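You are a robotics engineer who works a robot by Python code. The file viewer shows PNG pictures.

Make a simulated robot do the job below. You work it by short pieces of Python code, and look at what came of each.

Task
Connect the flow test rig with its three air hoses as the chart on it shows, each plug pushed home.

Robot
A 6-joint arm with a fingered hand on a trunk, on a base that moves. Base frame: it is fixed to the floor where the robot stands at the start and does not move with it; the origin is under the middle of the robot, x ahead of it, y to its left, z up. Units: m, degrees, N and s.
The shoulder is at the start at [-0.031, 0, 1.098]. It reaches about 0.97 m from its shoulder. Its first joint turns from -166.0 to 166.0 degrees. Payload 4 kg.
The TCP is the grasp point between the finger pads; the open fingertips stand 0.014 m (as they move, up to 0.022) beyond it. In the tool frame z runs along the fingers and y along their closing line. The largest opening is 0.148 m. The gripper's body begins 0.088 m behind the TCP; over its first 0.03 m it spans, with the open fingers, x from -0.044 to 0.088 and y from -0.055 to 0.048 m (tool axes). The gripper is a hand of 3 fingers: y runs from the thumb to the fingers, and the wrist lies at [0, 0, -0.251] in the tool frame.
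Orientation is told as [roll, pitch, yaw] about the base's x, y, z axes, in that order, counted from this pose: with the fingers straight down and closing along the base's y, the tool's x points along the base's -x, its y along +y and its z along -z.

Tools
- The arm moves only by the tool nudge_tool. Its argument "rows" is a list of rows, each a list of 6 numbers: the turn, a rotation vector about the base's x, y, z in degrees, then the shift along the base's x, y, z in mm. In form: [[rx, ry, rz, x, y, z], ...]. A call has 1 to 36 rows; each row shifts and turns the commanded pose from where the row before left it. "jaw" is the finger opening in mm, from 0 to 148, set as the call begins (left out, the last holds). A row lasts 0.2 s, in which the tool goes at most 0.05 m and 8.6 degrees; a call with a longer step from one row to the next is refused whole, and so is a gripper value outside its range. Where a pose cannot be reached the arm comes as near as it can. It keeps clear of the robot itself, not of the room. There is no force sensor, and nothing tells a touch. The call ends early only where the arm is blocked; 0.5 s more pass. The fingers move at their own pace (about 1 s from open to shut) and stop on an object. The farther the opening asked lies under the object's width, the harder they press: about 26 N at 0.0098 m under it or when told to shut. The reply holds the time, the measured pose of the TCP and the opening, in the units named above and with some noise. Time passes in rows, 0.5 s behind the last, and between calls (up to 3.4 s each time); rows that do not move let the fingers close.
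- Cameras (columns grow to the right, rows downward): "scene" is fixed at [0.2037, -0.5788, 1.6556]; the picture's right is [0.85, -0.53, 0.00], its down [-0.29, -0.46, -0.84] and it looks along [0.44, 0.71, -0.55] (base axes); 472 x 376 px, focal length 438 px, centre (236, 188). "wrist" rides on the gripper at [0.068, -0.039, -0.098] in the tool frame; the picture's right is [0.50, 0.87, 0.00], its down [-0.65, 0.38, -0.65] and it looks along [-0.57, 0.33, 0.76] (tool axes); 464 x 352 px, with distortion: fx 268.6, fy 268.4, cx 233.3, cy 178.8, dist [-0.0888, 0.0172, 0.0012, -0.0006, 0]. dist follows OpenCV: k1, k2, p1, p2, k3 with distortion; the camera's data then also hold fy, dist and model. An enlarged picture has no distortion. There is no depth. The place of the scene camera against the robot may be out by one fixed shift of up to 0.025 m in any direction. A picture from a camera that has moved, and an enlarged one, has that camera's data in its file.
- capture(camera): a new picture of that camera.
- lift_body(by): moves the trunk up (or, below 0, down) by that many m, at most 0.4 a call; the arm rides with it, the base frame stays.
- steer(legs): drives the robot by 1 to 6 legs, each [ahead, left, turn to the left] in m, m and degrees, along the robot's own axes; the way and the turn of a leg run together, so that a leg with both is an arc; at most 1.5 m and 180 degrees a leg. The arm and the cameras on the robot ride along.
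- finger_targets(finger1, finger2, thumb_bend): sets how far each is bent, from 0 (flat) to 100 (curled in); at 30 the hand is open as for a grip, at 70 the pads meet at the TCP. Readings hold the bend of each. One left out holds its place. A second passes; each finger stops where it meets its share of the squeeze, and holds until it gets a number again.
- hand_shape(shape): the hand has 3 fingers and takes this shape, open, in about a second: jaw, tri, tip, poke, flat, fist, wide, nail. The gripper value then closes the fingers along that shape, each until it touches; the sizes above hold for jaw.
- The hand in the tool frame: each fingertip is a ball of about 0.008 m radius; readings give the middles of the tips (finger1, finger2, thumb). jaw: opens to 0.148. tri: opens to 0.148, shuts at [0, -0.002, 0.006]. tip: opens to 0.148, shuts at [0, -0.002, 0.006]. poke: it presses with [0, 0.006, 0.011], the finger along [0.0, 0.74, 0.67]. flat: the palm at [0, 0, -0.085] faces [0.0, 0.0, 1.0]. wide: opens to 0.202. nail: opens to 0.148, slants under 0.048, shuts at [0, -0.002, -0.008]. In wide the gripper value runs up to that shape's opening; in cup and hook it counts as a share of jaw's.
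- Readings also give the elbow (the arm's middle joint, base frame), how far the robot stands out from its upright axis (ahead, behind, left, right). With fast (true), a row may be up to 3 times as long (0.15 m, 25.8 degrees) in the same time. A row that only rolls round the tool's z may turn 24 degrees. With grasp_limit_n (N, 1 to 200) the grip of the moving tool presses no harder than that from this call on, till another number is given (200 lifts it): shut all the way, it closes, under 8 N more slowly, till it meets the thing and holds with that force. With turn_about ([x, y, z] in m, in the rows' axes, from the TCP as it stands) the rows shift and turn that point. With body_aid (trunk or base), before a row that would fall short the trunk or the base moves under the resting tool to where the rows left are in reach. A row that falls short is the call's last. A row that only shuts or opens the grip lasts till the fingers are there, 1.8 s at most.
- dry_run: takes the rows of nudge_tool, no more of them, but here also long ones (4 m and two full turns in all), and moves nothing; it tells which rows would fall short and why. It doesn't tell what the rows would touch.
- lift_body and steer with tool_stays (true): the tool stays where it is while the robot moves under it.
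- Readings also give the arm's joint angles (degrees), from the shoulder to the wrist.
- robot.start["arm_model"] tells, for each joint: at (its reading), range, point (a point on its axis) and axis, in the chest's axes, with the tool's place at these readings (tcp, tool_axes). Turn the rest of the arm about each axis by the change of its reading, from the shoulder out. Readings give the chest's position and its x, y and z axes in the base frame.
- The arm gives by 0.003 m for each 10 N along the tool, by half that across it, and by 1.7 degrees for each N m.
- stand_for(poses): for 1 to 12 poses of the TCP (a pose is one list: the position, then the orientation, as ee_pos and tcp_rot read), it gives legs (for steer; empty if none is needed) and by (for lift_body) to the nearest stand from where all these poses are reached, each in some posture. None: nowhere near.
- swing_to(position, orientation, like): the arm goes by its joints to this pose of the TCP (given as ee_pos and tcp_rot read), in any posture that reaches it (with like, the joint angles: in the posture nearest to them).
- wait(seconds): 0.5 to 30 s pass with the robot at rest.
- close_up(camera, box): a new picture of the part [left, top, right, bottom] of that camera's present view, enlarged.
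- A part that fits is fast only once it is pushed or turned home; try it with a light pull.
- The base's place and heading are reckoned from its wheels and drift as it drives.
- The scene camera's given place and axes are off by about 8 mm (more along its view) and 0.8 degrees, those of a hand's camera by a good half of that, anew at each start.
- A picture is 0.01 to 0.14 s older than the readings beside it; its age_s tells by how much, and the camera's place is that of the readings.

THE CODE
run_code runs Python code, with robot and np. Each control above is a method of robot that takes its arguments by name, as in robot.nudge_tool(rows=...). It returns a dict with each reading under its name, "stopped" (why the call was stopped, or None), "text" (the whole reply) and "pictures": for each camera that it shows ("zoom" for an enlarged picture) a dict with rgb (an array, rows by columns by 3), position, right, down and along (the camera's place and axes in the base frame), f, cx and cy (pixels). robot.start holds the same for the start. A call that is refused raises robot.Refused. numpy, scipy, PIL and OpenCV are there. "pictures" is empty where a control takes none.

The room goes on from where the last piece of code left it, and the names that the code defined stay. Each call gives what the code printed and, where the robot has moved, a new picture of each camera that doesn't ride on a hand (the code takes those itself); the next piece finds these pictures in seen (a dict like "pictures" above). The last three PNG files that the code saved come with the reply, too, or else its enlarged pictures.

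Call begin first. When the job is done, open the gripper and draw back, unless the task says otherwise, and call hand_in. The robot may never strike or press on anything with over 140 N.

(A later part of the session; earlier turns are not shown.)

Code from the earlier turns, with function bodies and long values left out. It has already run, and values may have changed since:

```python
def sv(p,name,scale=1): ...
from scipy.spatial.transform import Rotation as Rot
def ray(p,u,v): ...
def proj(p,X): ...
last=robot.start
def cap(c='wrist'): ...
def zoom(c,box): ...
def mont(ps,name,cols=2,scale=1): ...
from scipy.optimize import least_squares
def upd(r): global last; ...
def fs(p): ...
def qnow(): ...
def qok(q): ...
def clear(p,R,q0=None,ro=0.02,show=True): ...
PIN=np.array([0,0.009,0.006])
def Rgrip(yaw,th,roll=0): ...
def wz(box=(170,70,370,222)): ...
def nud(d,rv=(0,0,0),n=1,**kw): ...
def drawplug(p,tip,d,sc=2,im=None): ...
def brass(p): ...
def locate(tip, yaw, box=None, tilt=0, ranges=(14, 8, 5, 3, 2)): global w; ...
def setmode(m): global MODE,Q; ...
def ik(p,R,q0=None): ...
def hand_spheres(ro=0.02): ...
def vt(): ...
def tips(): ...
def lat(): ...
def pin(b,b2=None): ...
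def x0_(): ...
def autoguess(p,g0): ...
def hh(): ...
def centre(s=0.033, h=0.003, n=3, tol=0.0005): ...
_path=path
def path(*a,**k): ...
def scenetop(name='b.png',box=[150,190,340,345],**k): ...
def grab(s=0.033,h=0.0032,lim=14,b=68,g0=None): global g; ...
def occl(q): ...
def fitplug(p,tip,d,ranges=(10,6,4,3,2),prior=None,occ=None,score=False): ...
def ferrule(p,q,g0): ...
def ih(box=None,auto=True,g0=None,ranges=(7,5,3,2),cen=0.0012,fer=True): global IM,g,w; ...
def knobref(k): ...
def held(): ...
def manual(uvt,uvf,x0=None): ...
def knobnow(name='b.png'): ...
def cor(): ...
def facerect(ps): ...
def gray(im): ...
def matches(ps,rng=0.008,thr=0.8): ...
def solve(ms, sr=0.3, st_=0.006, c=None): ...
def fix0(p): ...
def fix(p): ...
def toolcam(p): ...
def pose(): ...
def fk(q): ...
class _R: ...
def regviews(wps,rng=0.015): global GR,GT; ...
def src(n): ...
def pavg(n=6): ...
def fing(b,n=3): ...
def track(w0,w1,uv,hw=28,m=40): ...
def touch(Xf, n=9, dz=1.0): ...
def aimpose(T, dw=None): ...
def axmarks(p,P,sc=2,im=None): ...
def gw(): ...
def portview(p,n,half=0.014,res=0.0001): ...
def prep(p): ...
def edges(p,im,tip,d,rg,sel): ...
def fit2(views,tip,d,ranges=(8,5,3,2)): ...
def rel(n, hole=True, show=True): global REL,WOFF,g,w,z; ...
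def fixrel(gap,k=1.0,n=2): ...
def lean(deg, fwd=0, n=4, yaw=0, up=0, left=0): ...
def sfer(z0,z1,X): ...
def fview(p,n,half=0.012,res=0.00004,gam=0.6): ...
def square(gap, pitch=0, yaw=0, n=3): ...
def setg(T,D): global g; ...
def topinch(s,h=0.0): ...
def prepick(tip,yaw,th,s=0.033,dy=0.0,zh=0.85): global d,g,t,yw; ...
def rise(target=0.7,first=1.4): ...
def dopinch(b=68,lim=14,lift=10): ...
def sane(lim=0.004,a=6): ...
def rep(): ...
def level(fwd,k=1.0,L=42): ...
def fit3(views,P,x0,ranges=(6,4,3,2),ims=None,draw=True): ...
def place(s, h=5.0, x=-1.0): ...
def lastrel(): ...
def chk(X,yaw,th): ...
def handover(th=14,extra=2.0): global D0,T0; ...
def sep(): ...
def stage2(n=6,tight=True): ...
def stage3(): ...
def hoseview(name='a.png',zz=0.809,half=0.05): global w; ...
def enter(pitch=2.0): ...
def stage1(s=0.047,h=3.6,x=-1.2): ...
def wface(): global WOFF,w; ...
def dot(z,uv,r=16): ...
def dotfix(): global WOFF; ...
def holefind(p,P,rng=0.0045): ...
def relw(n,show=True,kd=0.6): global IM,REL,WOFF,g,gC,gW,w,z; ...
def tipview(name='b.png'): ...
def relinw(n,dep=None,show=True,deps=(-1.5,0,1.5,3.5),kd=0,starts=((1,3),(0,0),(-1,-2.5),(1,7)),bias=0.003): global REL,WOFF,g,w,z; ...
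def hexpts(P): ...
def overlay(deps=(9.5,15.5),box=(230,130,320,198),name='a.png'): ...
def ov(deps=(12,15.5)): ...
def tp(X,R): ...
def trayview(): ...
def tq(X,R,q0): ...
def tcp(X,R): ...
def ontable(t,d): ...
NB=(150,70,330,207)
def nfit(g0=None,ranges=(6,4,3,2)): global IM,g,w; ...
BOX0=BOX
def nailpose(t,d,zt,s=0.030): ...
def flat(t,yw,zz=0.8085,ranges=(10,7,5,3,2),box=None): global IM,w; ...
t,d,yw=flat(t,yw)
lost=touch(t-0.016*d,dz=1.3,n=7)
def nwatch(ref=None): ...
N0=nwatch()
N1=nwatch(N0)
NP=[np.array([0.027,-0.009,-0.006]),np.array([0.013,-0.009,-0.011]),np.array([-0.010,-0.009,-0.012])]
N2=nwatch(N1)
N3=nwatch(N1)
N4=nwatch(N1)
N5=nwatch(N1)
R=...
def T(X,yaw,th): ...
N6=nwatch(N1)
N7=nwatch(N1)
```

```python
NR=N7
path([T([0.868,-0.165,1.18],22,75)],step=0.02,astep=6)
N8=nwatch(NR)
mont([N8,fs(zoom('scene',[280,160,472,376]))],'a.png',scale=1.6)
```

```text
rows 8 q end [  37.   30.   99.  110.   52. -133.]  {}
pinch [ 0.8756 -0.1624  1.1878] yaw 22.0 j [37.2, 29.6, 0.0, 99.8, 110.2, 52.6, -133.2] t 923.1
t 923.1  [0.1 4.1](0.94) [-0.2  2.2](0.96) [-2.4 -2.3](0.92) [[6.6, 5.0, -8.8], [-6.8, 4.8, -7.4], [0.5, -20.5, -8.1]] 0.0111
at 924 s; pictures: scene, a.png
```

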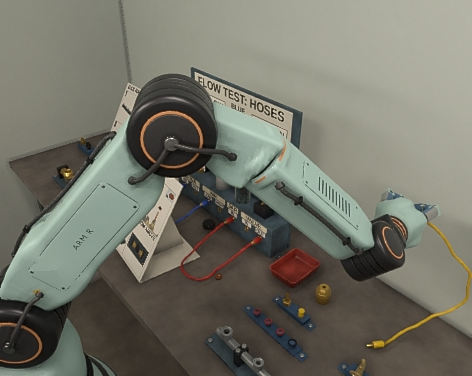

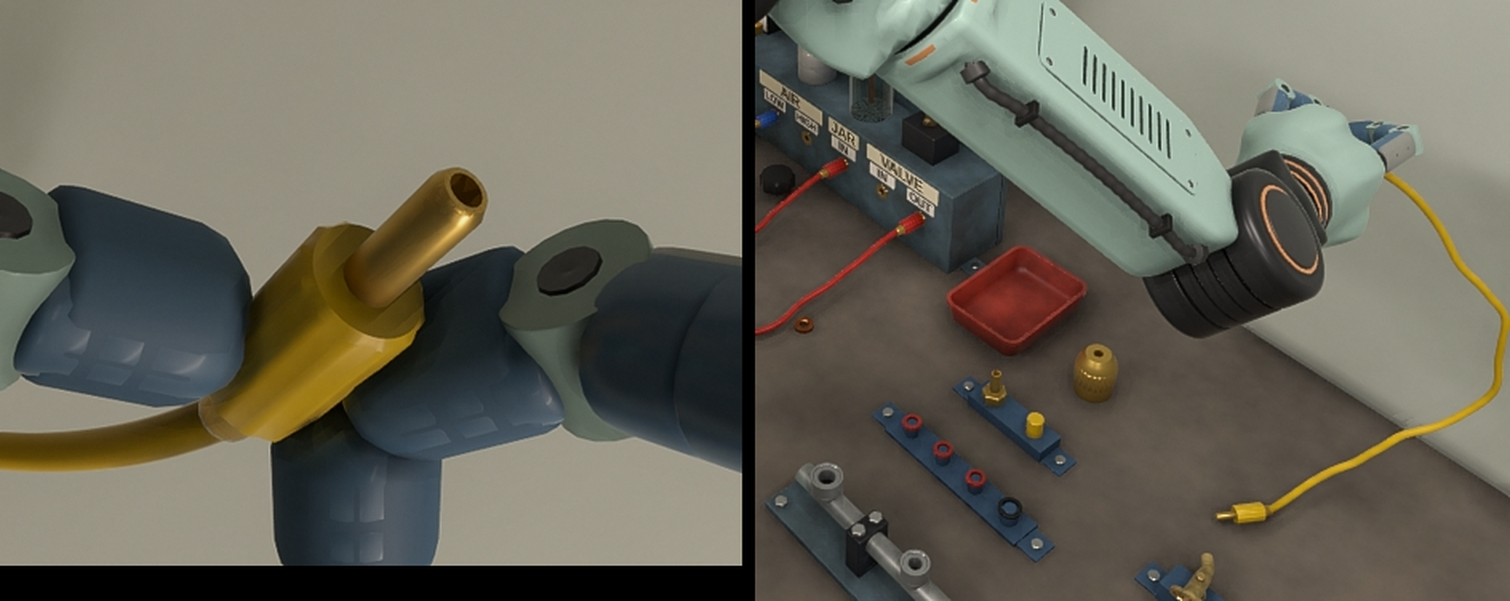

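```python
def RH(yaw,th,roll): return Rgrip(yaw,th)@Rot.from_rotvec([0,0,roll],degrees=True).as_matrix()
def TH(X,yaw,th,roll):
    R=RH(yaw,th,roll);return (tcp(X,R),R)
path([TH([0.865,-0.165,1.21],32,100,45)],step=0.02,astep=6)
N9=nwatch(N8)
mont([N9,fs(zoom('scene',[280,140,472,376]))],'a.png',scale=1.6)
```

```text
rows 9 q end [ 40.  41.  94. 120.  82. -98.]  {}
pinch [ 0.8733 -0.1673  1.2172] yaw 41.2 j [40.0, 40.7, 0.0, 94.4, 119.9, 81.9, -97.4] t 927.8
t 927.8  [-1.7  2.8](0.99) [-0.5 -0. ](0.70) [ 0.3 -1. ](0.87) [[6.0, 4.8, -8.5], [-6.2, 4.0, -7.6], [0.5, -20.5, -8.1]] 0.011
at 928 s; pictures: scene, a.png
```

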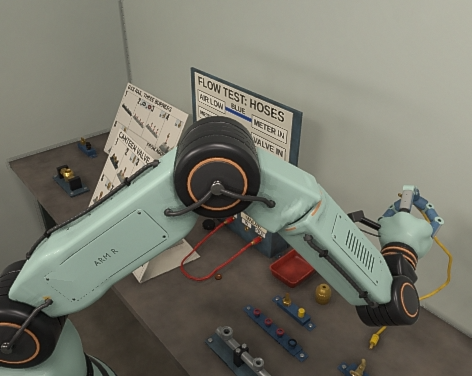

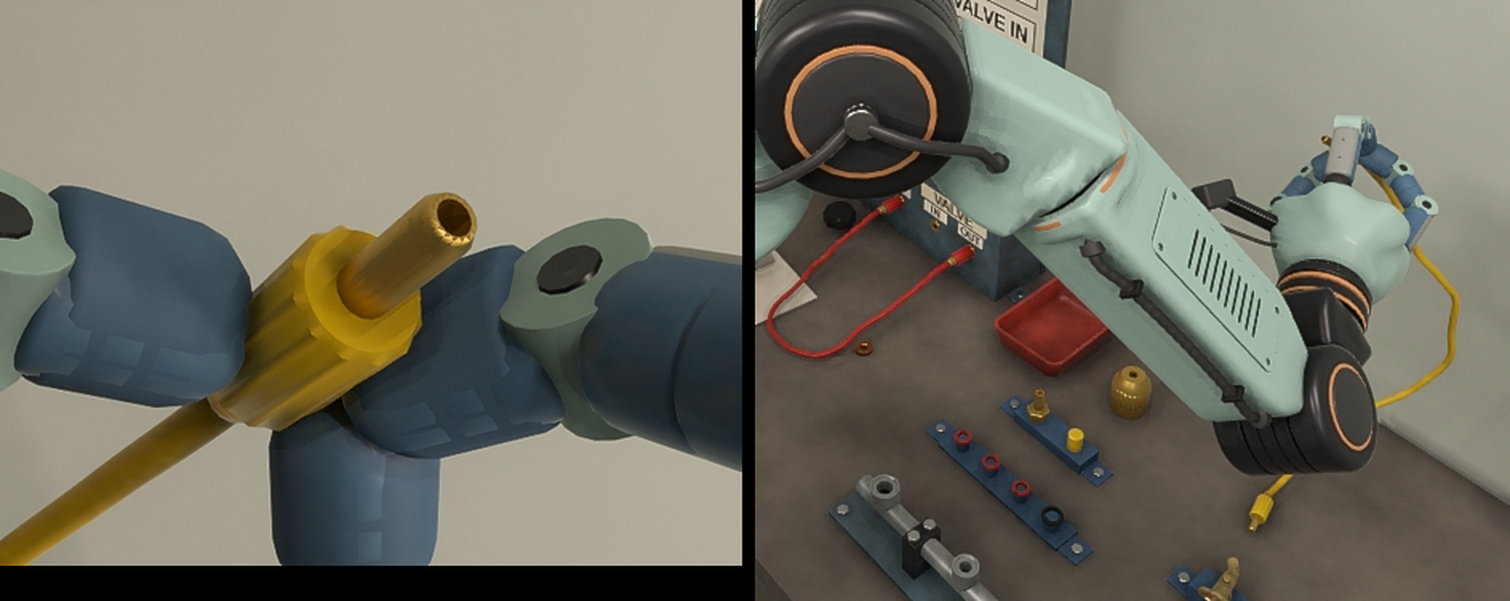

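```python
path([TH([0.84,-0.16,1.28],32,105,45),TH([0.80,-0.14,1.37],32,110,45)],step=0.018,astep=6)
N10=nwatch(N9);upd(robot.wait(seconds=0.7));N11=nwatch(N10)
mont([N11,fs(zoom('scene',[230,80,472,376]))],'a.png',scale=1.6)
```

```text
rows 11 q end [ 41.  22. 105. 125.  86. -91.]  {}
pinch [ 0.8052 -0.1444  1.3776] yaw 51.2 j [41.0, 22.3, 0.0, 105.4, 125.1, 86.7, -91.4] t 930.8
t 930.8  [ 0.3 -0.5](0.98) [ 0.1 -0.3](0.97) [-0.5  0.5](1.00) [[6.0, 4.8, -8.5], [-6.2, 4.0, -7.6], [0.5, -20.5, -8.1]] 0.011
t 931.7  [ 0.1 -0.2](0.98) [ 0. -0.](1.00) [0.2 0. ](1.00) [[6.0, 4.8, -8.5], [-6.2, 4.0, -7.6], [0.5, -20.5, -8.1]] 0.011
at 932 s; pictures: scene, a.png
```

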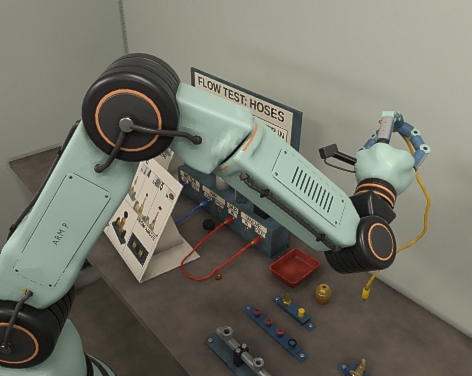

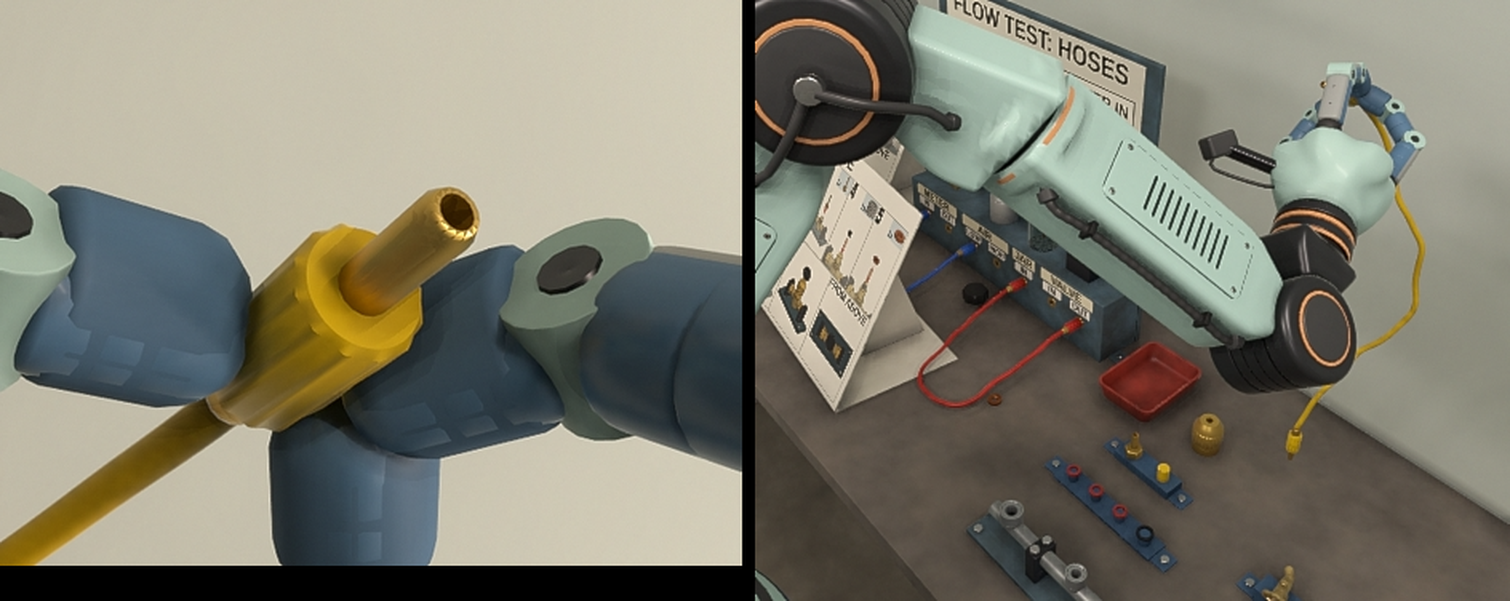

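```python
path([TH([0.70,-0.10,1.385],-15,105,45)],step=0.015,astep=4)
N12=nwatch(N11)
mont([N12,fs(zoom('scene',[200,60,472,376]))],'a.png',scale=1.6)
```

```text
rows 12 q end [  14.   -8.  139.  193.   61. -143.] BAD {}
NOT RUN
Traceback (most recent call last):
  File "code274", line 1, in <module>
    path([TH([0.70,-0.10,1.385],-15,105,45)],step=0.015,astep=4)
    ~~~~^^^^^^^^^^^^^^^^^^^^^^^^^^^^^^^^^^^^^^^^^^^^^^^^^^^^^^^^
  File "code64", line 4, in path
    if r is None: raise RuntimeError('path refused by my check')
                  ^^^^^^^^^^^^^^^^^^^^^^^^^^^^^^^^^^^^^^^^^^^^^^
RuntimeError: path refused by my check
at 932 s; pictures: none, as the robot has not moved
```

```python
w=wz(NB);q=toolcam(w);best=None
for el in (-25,-35,-45,-55):
  for az in (0,12,24):
    for s_ in (0.026,0.030):
        d_=np.array([np.cos(np.radians(el))*np.cos(np.radians(az)),np.cos(np.radians(el))*np.sin(np.radians(az)),np.sin(np.radians(el))])
        r_=fitplug(q,np.array([0,-0.008,-0.007])+s_*d_,d_,ranges=(12,8,5,3,2),prior=lambda t,d:np.array([((t-0.029*d)[1]+0.008)/0.001]))
        if best is None or r_[3]>best[3]:best=r_
print(best[0],best[1],best[0]-0.028*best[1],best[3]);sv({'rgb':best[2]},'a.png');dT=best[1]
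p0,R0=pose();dr=-R0@dT;print('rear az %.0f el %.0f'%(np.degrees(np.arctan2(dr[1],dr[0])),np.degrees(np.arcsin(dr[2]))))
def RB(db,ph): return Rot.from_rotvec([0,0,db],degrees=True).as_matrix()@Rot.from_rotvec(dr*ph,degrees=True).as_matrix()@R0
for ph in (-150,-120,-90,-60,-30,0,30,60,90,120,150):
    R=RB(0,ph);print(ph,R[:,2].round(2))
```

```text
[ 0.025  -0.0091 -0.0424] [ 0.5683  0.0092 -0.8227] [ 0.0091 -0.0094 -0.0194] 16.853090642375438
rear az 9 el -6
-150 [ 0.77  0.01 -0.64]
-120 [ 0.73  0.3  -0.62]
-90 [ 0.7   0.54 -0.46]
-60 [ 0.71  0.68 -0.19]
-30 [0.74 0.66 0.1 ]
0 [0.79 0.5  0.34]
30 [0.85 0.25 0.47]
60 [ 0.89 -0.04  0.45]
90 [ 0.91 -0.29  0.29]
120 [ 0.91 -0.42  0.03]
150 [ 0.87 -0.41 -0.27]
at 936 s; pictures: a.png
```

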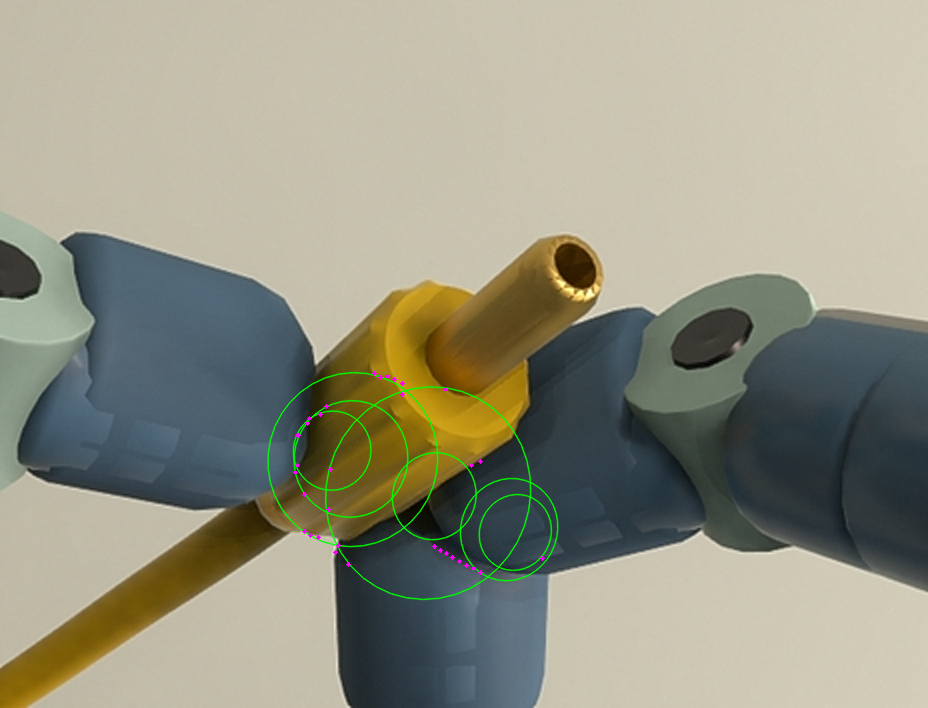

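```python
def manual(q,pts,rad):
    def f(x):
        t=x[:3];d=np.array([np.cos(x[4])*np.cos(x[3]),np.cos(x[4])*np.sin(x[3]),np.sin(x[4])])
        e=[(proj(q,t-s_*d)*2-uv)/wt for s_,uv,wt in pts]
        return np.r_[np.concatenate(e),(2*q['f']*0.0073/np.linalg.norm(t-0.017*d-q['position'])-rad)/3,((t-0.029*d)[1]+0.008)/0.0015]
    x=least_squares(f,[0.028,-0.006,-0.02,0.1,-0.3],x_scale=[.001,.001,.001,.05,.05]).x
    return x[:3],np.array([np.cos(x[4])*np.cos(x[3]),np.cos(x[4])*np.sin(x[3]),np.sin(x[4])])
tT,dT=manual(q,[(0,(575,265),2),(0.016,(457,360),2),(0.039,(322,468),6)],86);print(tT,dT,tT-0.028*dT)
sv({'rgb':drawplug(q,tT,dT)},'a.png')
dr=-R0@dT;print('rear az %.0f el %.0f'%(np.degrees(np.arctan2(dr[1],dr[0])),np.degrees(np.arcsin(dr[2]))))
for ph in (-150,-120,-90,-60,-30,0,30,60,90,120,150):
    R=RB(0,ph);print(ph,R[:,2].round(2))
```

```text
[ 0.0283 -0.0044 -0.0122] [ 0.9253  0.0882 -0.3689] [ 0.0024 -0.0069 -0.0019]
rear az -13 el -33
-150 [-0.23 -0.21 -0.95]
-120 [-0.13  0.26 -0.96]
-90 [ 0.09  0.64 -0.76]
-60 [ 0.36  0.84 -0.41]
-30 [ 0.62  0.78 -0.01]
0 [0.79 0.5  0.34]
30 [0.83 0.07 0.55]
60 [ 0.73 -0.4   0.55]
90 [ 0.51 -0.78  0.36]
120 [ 0.24 -0.97  0.01]
150 [-0.02 -0.92 -0.39]
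at 936 s; pictures: a.png
```

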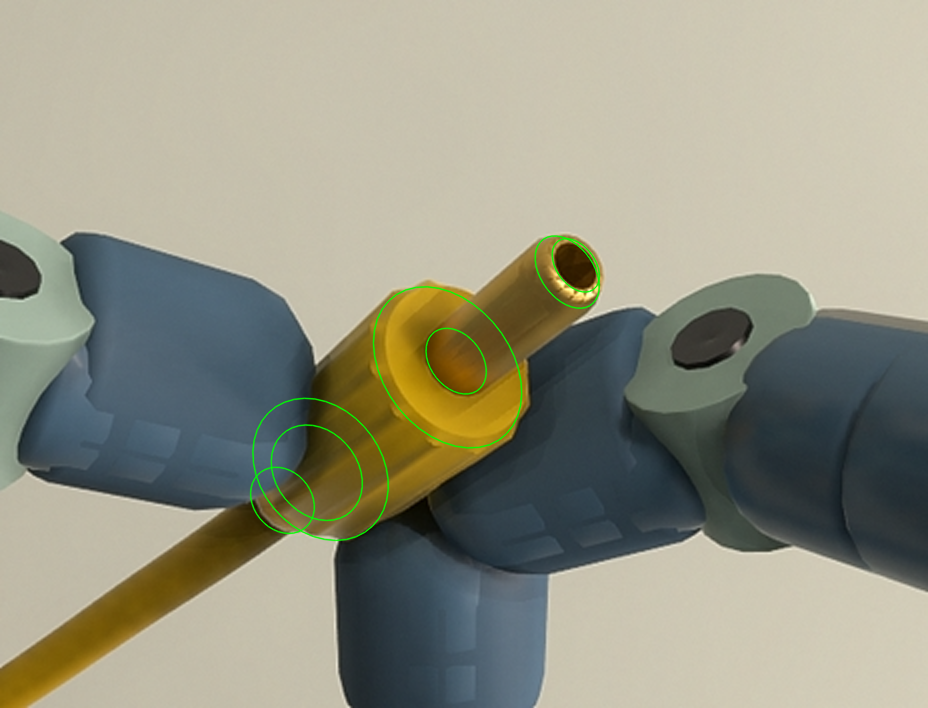

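```python
def TB(X,db,ph):
    R=RB(db,ph);return (tcp(X,R),R)
wp=[TB([0.77,-0.125,1.38],-5,-30),TB([0.74,-0.11,1.38],-25,-60),TB([0.72,-0.10,1.38],-55,-85),TB([0.70,-0.10,1.38],-95,-100),TB([0.69,-0.10,1.38],-135,-108)]
q=qnow()
for X,R in wp:
    q,e=ik(X-R@PIN,R,q);print(q.round(0),round(e,4),qok(q),R[:,2].round(2))
rows=_path(wp,step=0.015,astep=5,run=False)
print(robot.dry_run(rows=rows[:36])['text'][-400:],len(rows))
```

```text
[ 46.  19.  93.  96.  85. -85.] 0.0 True [ 0.69  0.73 -0.01]
[ 44.   8.  92.  72.  73. -74.] 0.0 True [ 0.68  0.6  -0.41]
[ 34.  -1.  89.  40.  60. -40.] 0.0 True [ 0.64  0.29 -0.71]
[21. -3. 86.  5. 61. 16.] 0.0 True [ 0.53 -0.05 -0.85]
[ 12.   2.  77. -14.  75.  63.] 0.0 True [ 0.34 -0.27 -0.9 ]
rows 61 q end [ 12.   2.  77. -14.  75.  63.] BAD {}
NOT RUN
Traceback (most recent call last):
  File "code277", line 8, in <module>
    print(robot.dry_run(rows=rows[:36])['text'][-400:],len(rows))
                             ~~~~^^^^^
TypeError: 'NoneType' object is not subscriptable
at 936 s; pictures: none, as the robot has not moved
```

```python
print(pose()[0],qnow(),last['time'])
pa,Ra=pose();q=qnow()
for X,R in wp:
    rv=Rot.from_matrix(R@Ra.T).as_rotvec(degrees=True);print('seg',np.linalg.norm(rv).round(0),np.linalg.norm(X-R@PIN-pa).round(3))
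    for f_ in (0.33,0.66,1):
        Rr=Rot.from_rotvec(rv*f_,degrees=True).as_matrix()@Ra;q,e=ik(pa+(X-R@PIN-pa)*f_,Rr,q);print('  ',q.round(0),round(e,4),qok(q))
    pa,Ra=X-R@PIN,R
```

```text
[ 0.7992 -0.1409  1.3694] [ 41.   22.3 105.3 125.1  86.8 -91.4] 931.7
seg 165.0 0.035
   [  3.  15. 114. 228.  77. -94.] 0.0 False
   [ 30.  14. 123. 158.  84. -91.] 0.0 True
   [ 46.  19.  93.  96.  85. -85.] 0.0 True
seg 25.0 0.034
   [ 46.  15.  93.  89.  80. -82.] 0.0 True
   [ 45.  11.  93.  81.  76. -79.] 0.0 True
   [ 44.   8.  92.  72.  73. -74.] 0.0 True
seg 26.0 0.022
   [ 42.   4.  92.  63.  67. -65.] 0.0 True
   [ 39.   1.  91.  53.  63. -53.] 0.0 True
   [ 34.  -1.  89.  40.  60. -40.] 0.0 True
seg 34.0 0.02
   [ 30.  -3.  90.  30.  57. -22.] 0.0 True
   [26. -4. 88. 17. 57. -3.] 0.0 True
   [21. -3. 86.  5. 61. 16.] 0.0 True
seg 36.0 0.01
   [18. -2. 84. -3. 64. 33.] 0.0 True
   [15. -1. 81. -9. 69. 49.] 0.0 True
   [ 12.   2.  77. -14.  75.  63.] 0.0 True
at 936 s; pictures: none, as the robot has not moved
```

```python
import types
RS=R0.copy()
use={}
for n,f in list(globals().items()):
    if isinstance(f,types.FunctionType) and f.__globals__ is globals():
        def names(c): 
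            s=set(c.co_names)
            for k in c.co_consts:
                if isinstance(k,types.CodeType): s|=names(k)
            return s
        for v in names(f.__code__): use.setdefault(v,[]).append(n)
for v in ['R0','T','TH','RH','TB','RB','A','B','C','N0','N1','N2','NB','NP','NR','TP','dr','dT','c','f','q','kw','ps','ws','p0','I1','Is','X','R','P','best','wp','tp','dot','flat','ov','manual','tcp']:
    print(v,use.get(v))
```

```text
R0 ['RM', 'RPY', 'RB']
T ['RPY', 'mkrows', 'camR', 'setpose', 'totool', 'ik', 'hand_spheres', 'toolcam', 'toolpose', '_path', '_fk', 'rel', 'setg', 'relin', 'relinw', 'relin2', 'flat']
TH None
RH ['TH']
TB None
RB ['TB']
A ['epi']
B ['epi']
C None
N0 None
N1 None
N2 None
NB ['nfit', 'flat', 'nwatch']
NP ['nwatch']
NR None
TP ['tp']
dr ['RB']
dT None
c None
f None
q None
kw ['trayview']
ps None
ws None
p0 None
I1 None
Is None
X None
R None
P ['poses']
best None
wp None
tp None
dot ['dotfix']
flat None
ov None
manual None
tcp ['T', 'nailpose', 'TH', 'TB']
at 936 s; pictures: none, as the robot has not moved
```

```python
R0=np.diag([-1.,1,-1])
RS=pose()[1];dr=-RS@dT
def RB(db,ph): return Rot.from_rotvec([0,0,db],degrees=True).as_matrix()@Rot.from_rotvec(dr*ph,degrees=True).as_matrix()@RS
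print(RS[:,2],np.linalg.norm(fk(qnow())[0]-pose()[0]))
wp=[TB([0.77,-0.125,1.38],-5,-30),TB([0.74,-0.11,1.38],-25,-60),TB([0.72,-0.10,1.38],-55,-85),TB([0.70,-0.10,1.38],-95,-100),TB([0.69,-0.10,1.38],-135,-108)]
N11=nwatch()
path(wp[:3],step=0.015,astep=6);N12=nwatch(N11)
mont([N12,fs(zoom('scene',[200,60,472,376]))],'a.png',scale=1.6)
```

```text
[0.7928 0.5033 0.3438] 0.0018506264804182592
t 931.7  [[6.0, 4.8, -8.5], [-6.2, 4.0, -7.6], [0.5, -20.5, -8.1]] 0.011
rows 15 q end [ 34.  -1.  90.  41.  60. -40.]  {}
pinch [ 0.7303 -0.0975  1.3815] yaw 9.4 j [34.3, -1.4, 0.0, 89.9, 40.6, 60.0, -39.7] t 939.9
t 939.9  [-1.2  4. ](0.97) [-1.   4.2](0.72) [-3.  -3.2](0.75) [[6.1, 5.0, -8.8], [-7.1, 4.3, -8.7], [-0.5, -20.8, -9.6]] 0.011
at 940 s; pictures: scene, a.png
```

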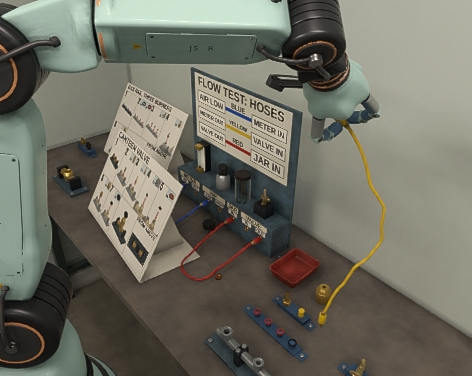

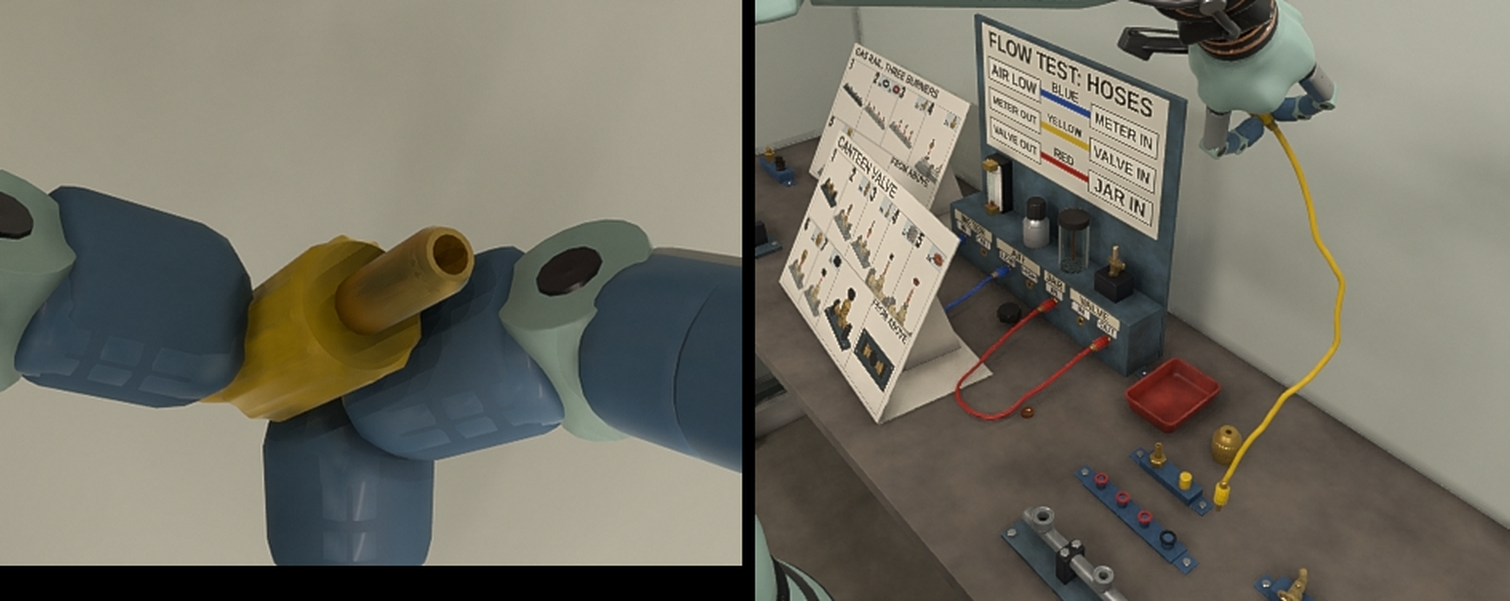

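```python
path(wp[3:],step=0.015,astep=6);N13=nwatch(N12)
mont([N13,fs(zoom('scene',[200,60,472,376]))],'a.png',scale=1.6)
```

```text
rows 13 q end [ 12.   2.  77. -14.  75.  63.]  {}
pinch [ 0.6951 -0.1101  1.3786] yaw -62.2 j [12.0, 1.7, 0.0, 77.4, -15.1, 74.8, 63.8] t 944.1
t 944.1  [-2.   2.7](0.65) [-0.9  1. ](0.83) [ 0.  -0.9](0.67) [[6.1, 5.0, -8.8], [-7.2, 2.9, -8.2], [-0.5, -20.8, -9.6]] 0.0112
at 944 s; pictures: scene, a.png
```

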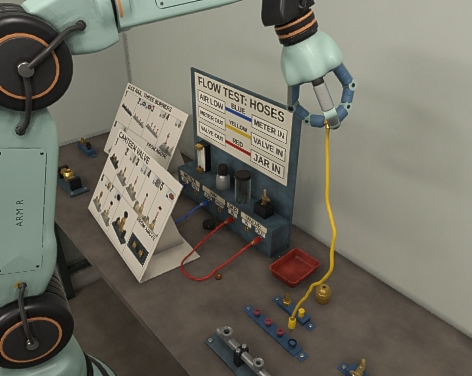

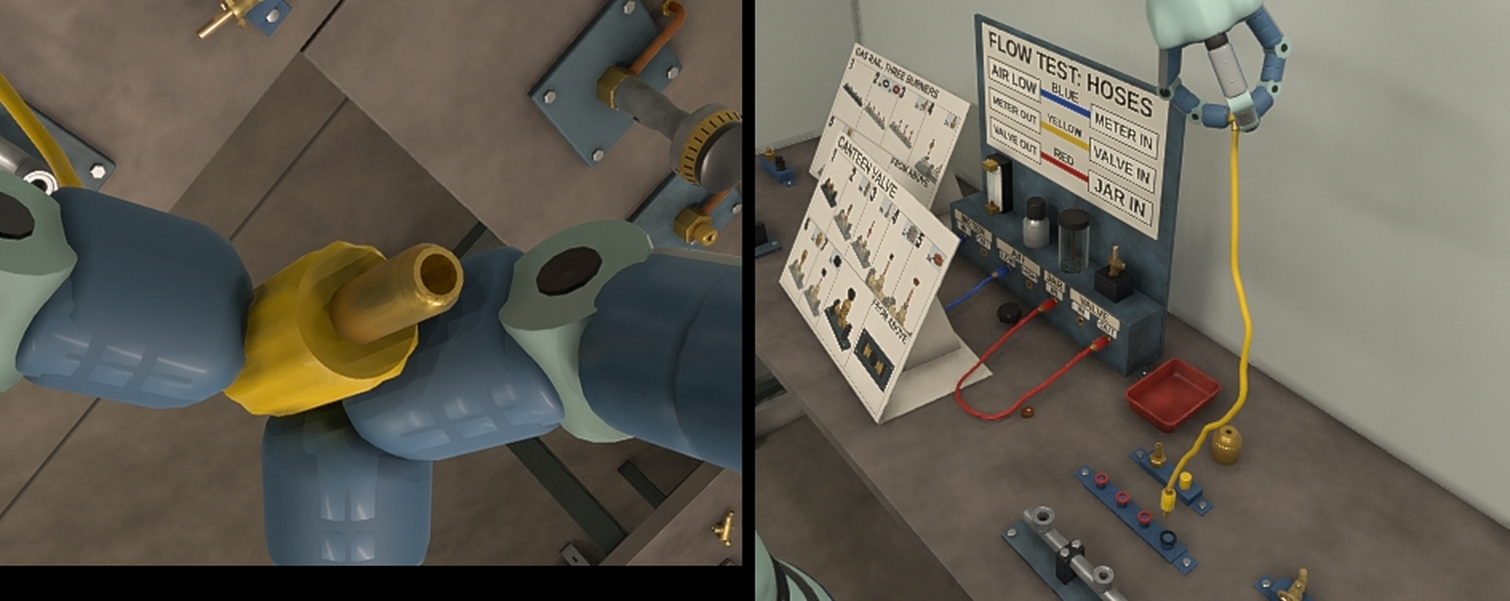

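```python
RH1=pose()[1]
path([(tcp([0.68,0.14,1.38],RH1),RH1)],step=0.016);N14=nwatch(N13)
r=upd(robot.steer(legs=[[0.056,0.473,0]],tool_stays=True));print(r['robot x, y, heading'],pose()[0],r['joint angles'])
N15=nwatch(N14)
mont([N15,fs(zoom('scene',[130,60,400,350]))],'a.png',scale=1.6)
```

```text
rows 16 q end [-21.  11.  66. -27.  89.  94.]  {}
pinch [0.686  0.1329 1.3774] yaw -62.1 j [-21.7, 10.8, 0.0, 65.7, -26.8, 89.3, 93.8] t 948.2
t 948.2  [ 2.4 -1.6](0.33) [-0.4  1. ](0.93) [0.  7.3](0.74) [[5.5, 5.2, -7.9], [-7.2, 2.9, -8.2], [-0.2, -21.3, -7.1]] 0.0109
[0.1695, 0.44, 9.4] [0.679  0.1329 1.3798] [41.9, 16.5, 0.0, 58.7, -0.1, 74.8, 33.2]
t 958.3  [0.2 0. ](0.96) [-0.3  2.6](0.83) [ 0.  -0.1](0.96) [[5.5, 5.2, -7.9], [-6.7, 2.9, -8.6], [0.1, -20.5, -7.8]] 0.0086
at 959 s; pictures: scene, a.png
```

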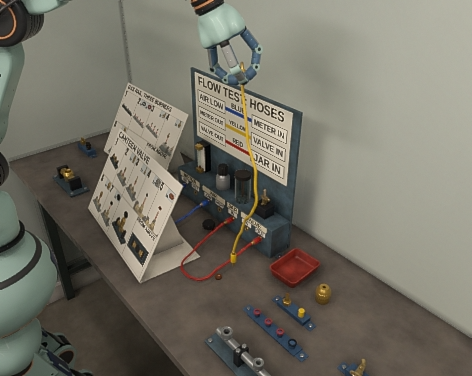

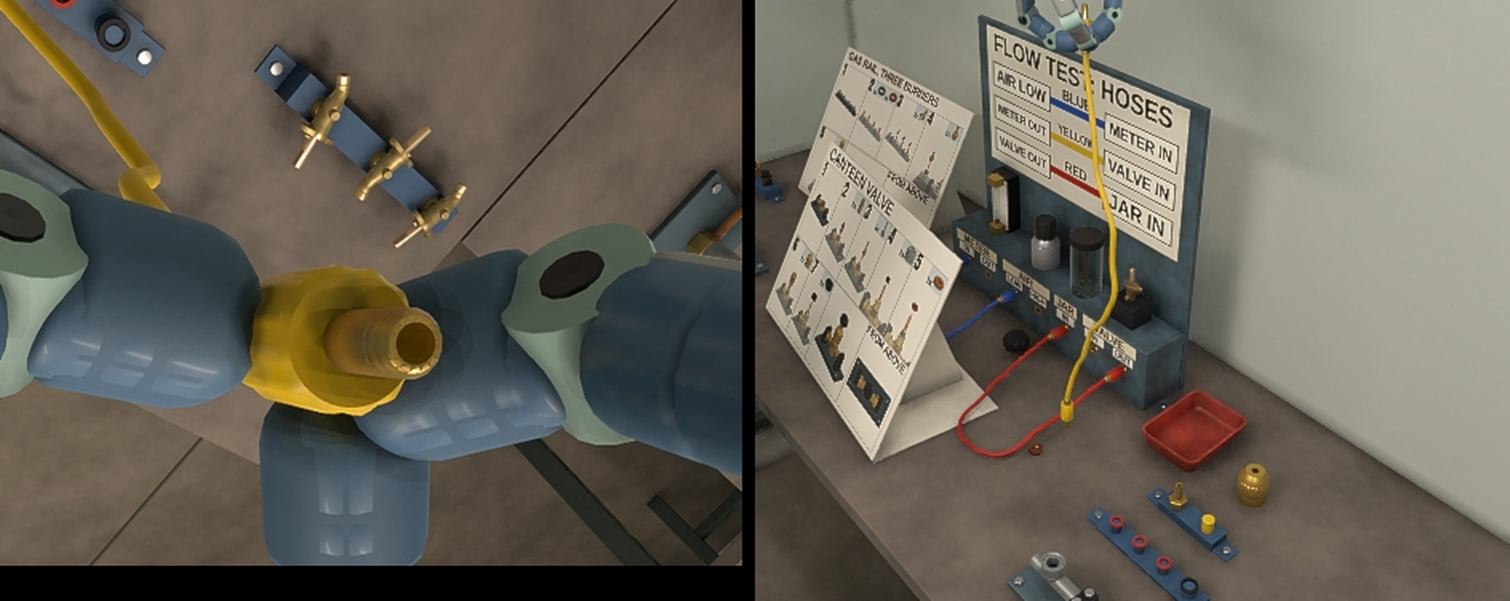

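```python
RH1=pose()[1]
path([(tcp([0.72,0.255,1.37],RH1),RH1)],step=0.016);N16=nwatch(N15)
f=fix(cap());s1=fs(zoom('scene',[170,170,290,290]))
mont([f,s1,N16],'a.png',scale=1.5,cols=2)
```

```text
rows 9 q end [26. 14. 64. -9. 74. 50.]  {}
pinch [0.7252 0.2461 1.3681] yaw -62.2 j [25.7, 13.8, 0.0, 63.3, -8.5, 74.0, 49.6] t 962.3
t 962.3  [ 4.2 -0.6](0.39) [-0.1  0.4](0.98) [0.2 3.8](0.51) [[5.5, 5.2, -7.9], [-6.7, 2.9, -8.6], [0.1, -20.5, -7.8]] 0.0086
at 963 s; pictures: scene, a.png
```

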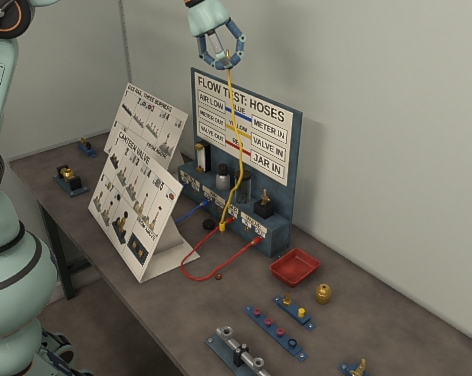

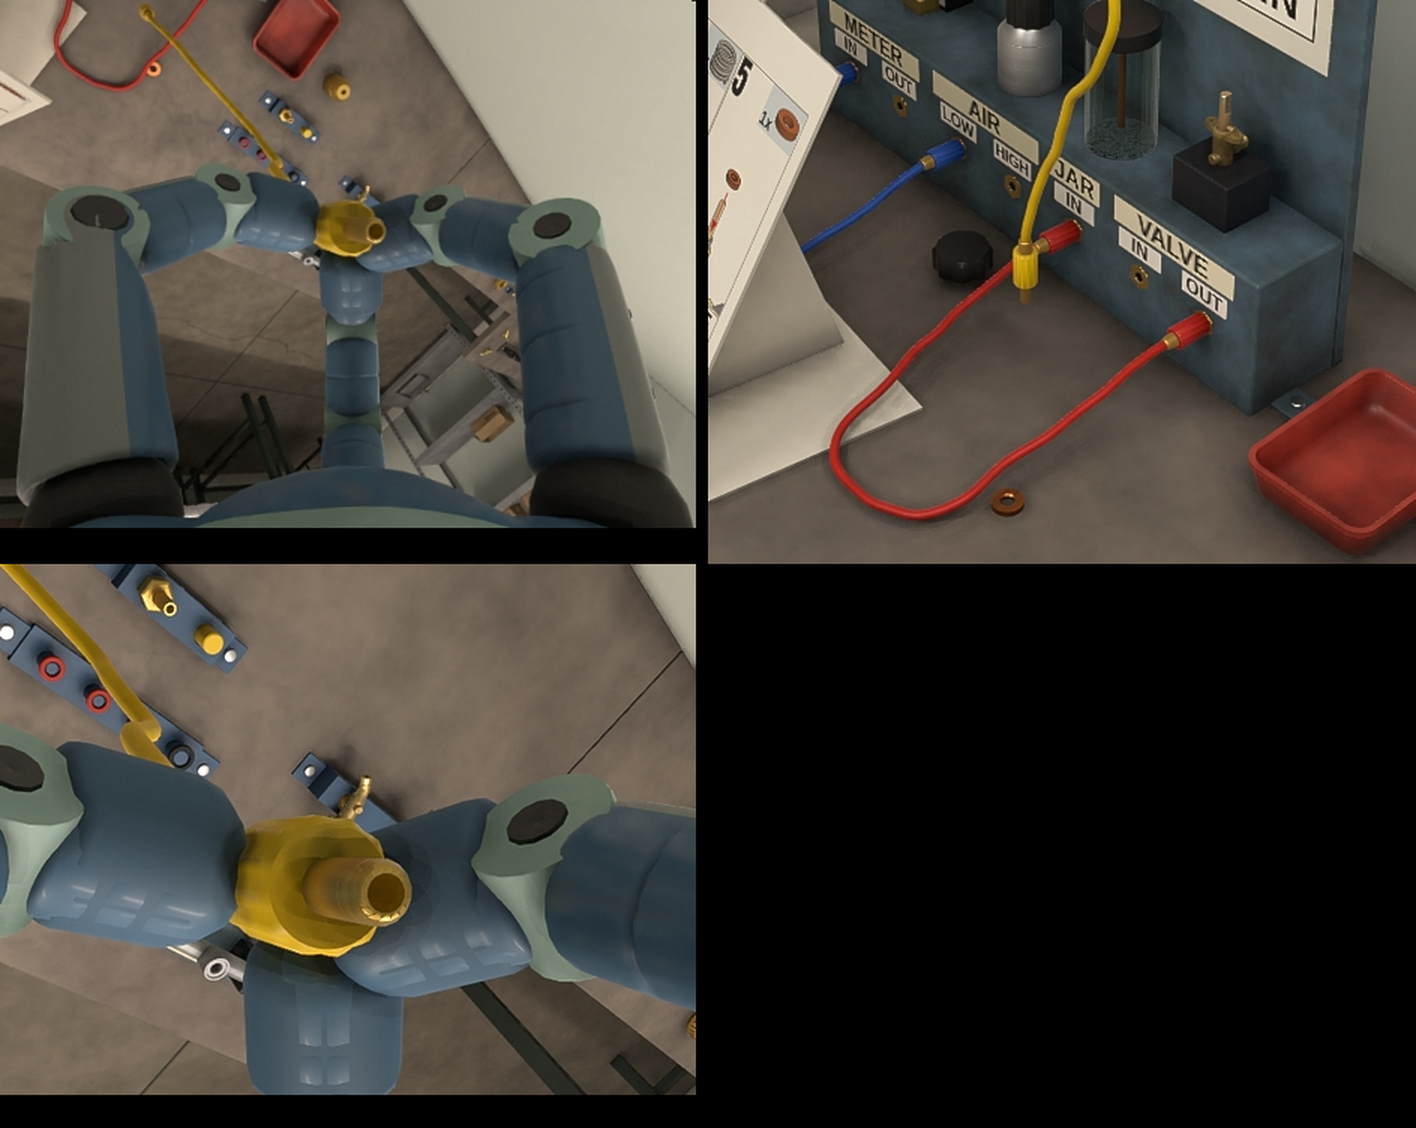

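```python
def tri(obs):
    A_=np.zeros((3,3));b_=np.zeros(3)
    for p_,uv in obs:
        o,d_=ray(p_,*uv);d_=d_/np.linalg.norm(d_);M=np.eye(3)-np.outer(d_,d_);A_+=M;b_+=M@o
    return np.linalg.solve(A_,b_)
Y=tri([(f,(97.3,8)),(s1,(211,180))]);off=Y-pose()[0];print(Y,off)
Rz=Rot.from_rotvec([0,0,-55],degrees=True).as_matrix();off2=Rz@off;RH2=Rz@RH1
X=np.array([0.745,0.29,0.86])-off2;print(X)
if abs(off[2]+0.46)<0.06 and np.linalg.norm(off[:2])<0.06:
    path([(tcp(X,RH2),RH2)],step=0.008,astep=5);N17=nwatch(N16)
    f=fix(cap());s1=fs(zoom('scene',[150,150,290,300]))
    mont([f,s1,N17],'a.png',scale=1.5,cols=2)
```

```text
[0.6979 0.2672 0.9107] [-0.022   0.0119 -0.4591]
[0.7479 0.2652 1.3191]
rows 11 q end [ 17.  37.  33. -26. 102. 106.]  {}
pinch [0.7423 0.2553 1.3174] yaw -117.1 j [17.1, 36.8, 0.0, 33.3, -25.8, 101.9, 106.2] t 967.7
t 967.7  [ 3.4 -0.8](0.40) [0.  0.9](0.89) [ 3.7 -4. ](0.38) [[5.4, 4.9, -8.4], [-5.7, 3.2, -6.7], [0.1, -20.5, -7.8]] 0.0084
at 968 s; pictures: scene, a.png
```

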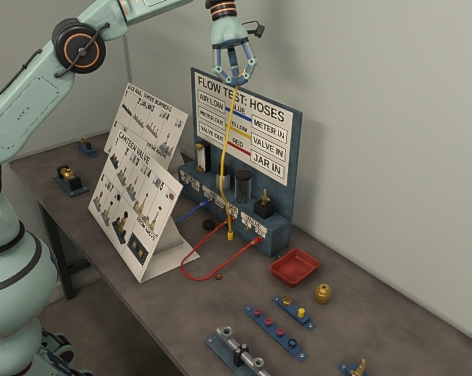

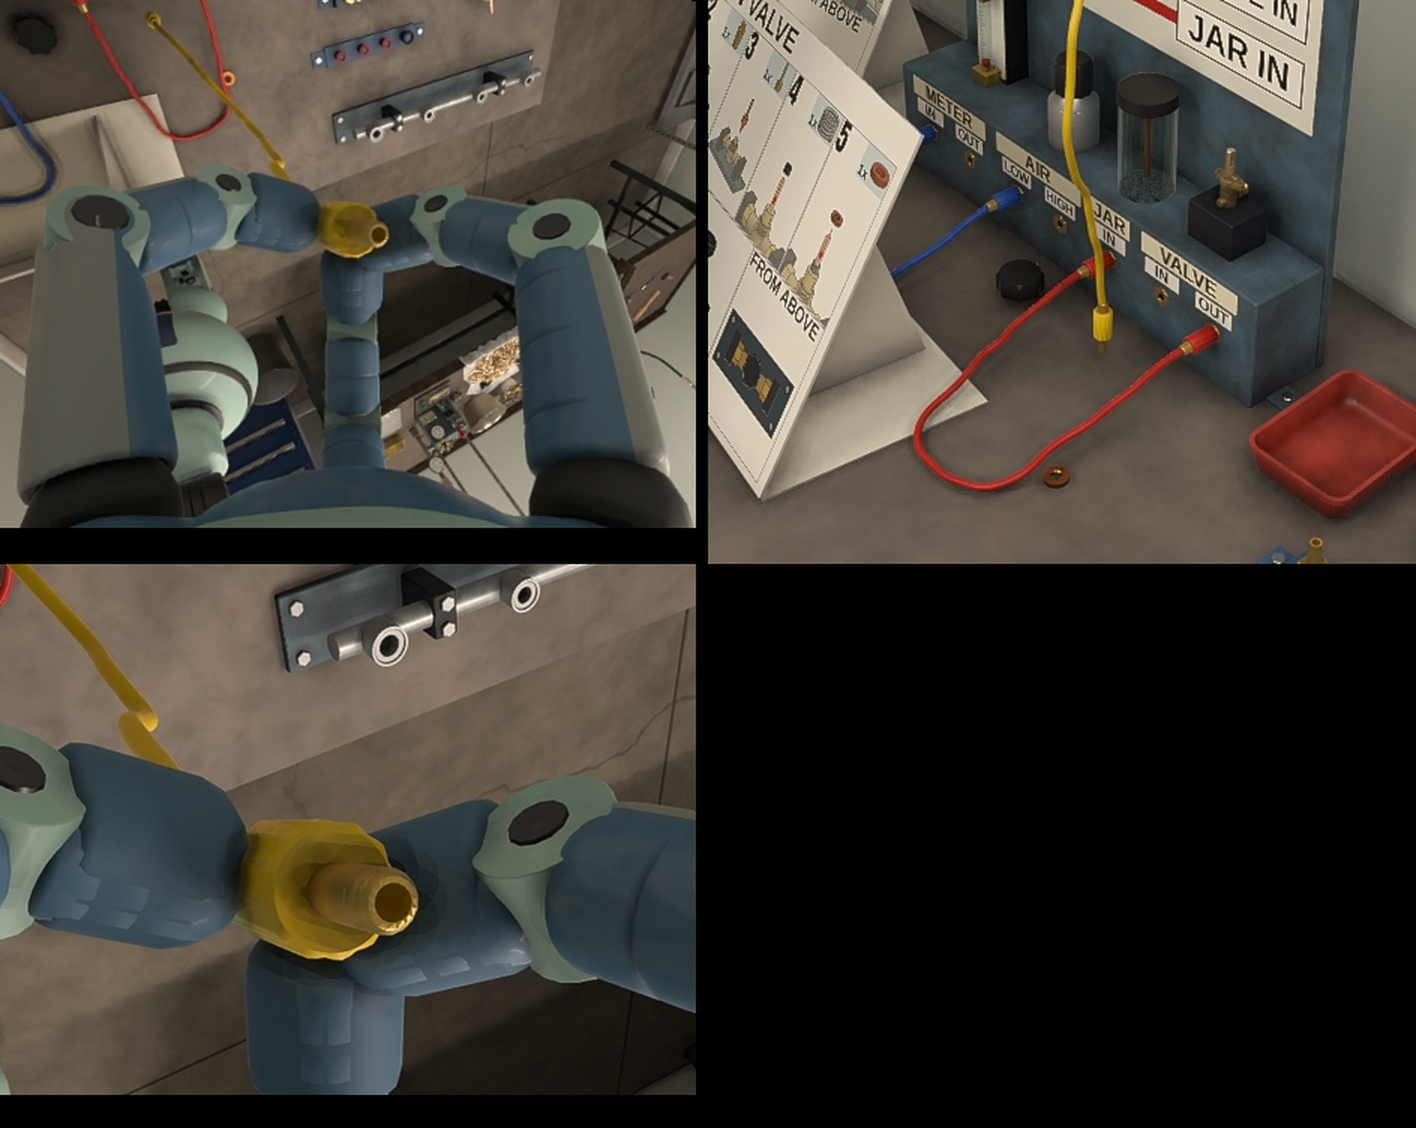

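```python
Y=tri([(f,(102,14)),(s1,(262.7,216.7))]);print(Y);p=pose()[0]
X=p+np.array([0.762,0.288,0.829])-Y;print(X)
Rv=Rot.from_rotvec([0,0,15],degrees=True).as_matrix()@RH2
path([(tcp([X[0],X[1],X[2]+0.015],RH2),RH2),(tcp(X,RH2),RH2)],step=0.008);upd(robot.wait(seconds=0.5))
path([(tcp(X+[-0.03,0,-0.03],RH2),RH2),(tcp(X+[-0.06,0.0,-0.11],RH2),RH2)],step=0.01);N18=nwatch(N17)
f=fix(cap());s1=fs(zoom('scene',[150,130,310,300]))
mont([f,s1,N18],'a.png',scale=1.5,cols=2)
```

```text
[0.7364 0.2848 0.85  ]
[0.7725 0.2682 1.2982]
rows 6 q end [ 16.  46.  20. -26. 106. 105.] BAD {}
NOT RUN
Traceback (most recent call last):
  File "code285", line 4, in <module>
    path([(tcp([X[0],X[1],X[2]+0.015],RH2),RH2),(tcp(X,RH2),RH2)],step=0.008);upd(robot.wait(seconds=0.5))
    ~~~~^^^^^^^^^^^^^^^^^^^^^^^^^^^^^^^^^^^^^^^^^^^^^^^^^^^^^^^^^^^^^^^^^^^^^
  File "code64", line 4, in path
    if r is None: raise RuntimeError('path refused by my check')
                  ^^^^^^^^^^^^^^^^^^^^^^^^^^^^^^^^^^^^^^^^^^^^^^
RuntimeError: path refused by my check
at 968 s; pictures: none, as the robot has not moved
```

```python
def aimz(R,zv):
    zv=np.array(zv,float);zv/=np.linalg.norm(zv);a=np.cross(R[:,2],zv);return Rot.from_rotvec(a/np.linalg.norm(a)*np.arcsin(np.linalg.norm(a))).as_matrix()@R
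RH3=aimz(RH2,[0.23,-0.3,-0.92]);X=X+[-0.002,0,0.001]
path([(tcp([X[0],X[1],X[2]+0.015],RH3),RH3),(tcp(X,RH3),RH3)],step=0.008,astep=4);upd(robot.wait(seconds=0.5))
path([(tcp(X+[-0.03,0,-0.03],RH3),RH3),(tcp(X+[-0.06,0.0,-0.11],RH3),RH3)],step=0.01);N18=nwatch(N17)
f=fix(cap());s1=fs(zoom('scene',[150,130,310,300]))
mont([f,s1,N18],'a.png',scale=1.5,cols=2)
```

```text
rows 7 q end [ 21.  26.  55. -13.  78. 106.]  {}
pinch [0.7678 0.2573 1.2963] yaw -114.4 j [21.3, 26.4, 0.0, 53.8, -12.9, 78.7, 105.7] t 970.7
rows 14 q end [ 22.  16.  89. -15.  54. 111.]  {}
pinch [0.7081 0.2595 1.1848] yaw -114.0 j [22.3, 15.8, 0.0, 89.1, -15.0, 53.9, 110.7] t 974.8
t 974.8  [ 2.6 -2. ](0.80) [ 0.1 -0.4](0.94) [-0.1  3.9](0.26) [[5.4, 4.9, -8.4], [-5.7, 3.2, -6.7], [0.1, -20.5, -7.8]] 0.0083
at 975 s; pictures: scene, a.png
```

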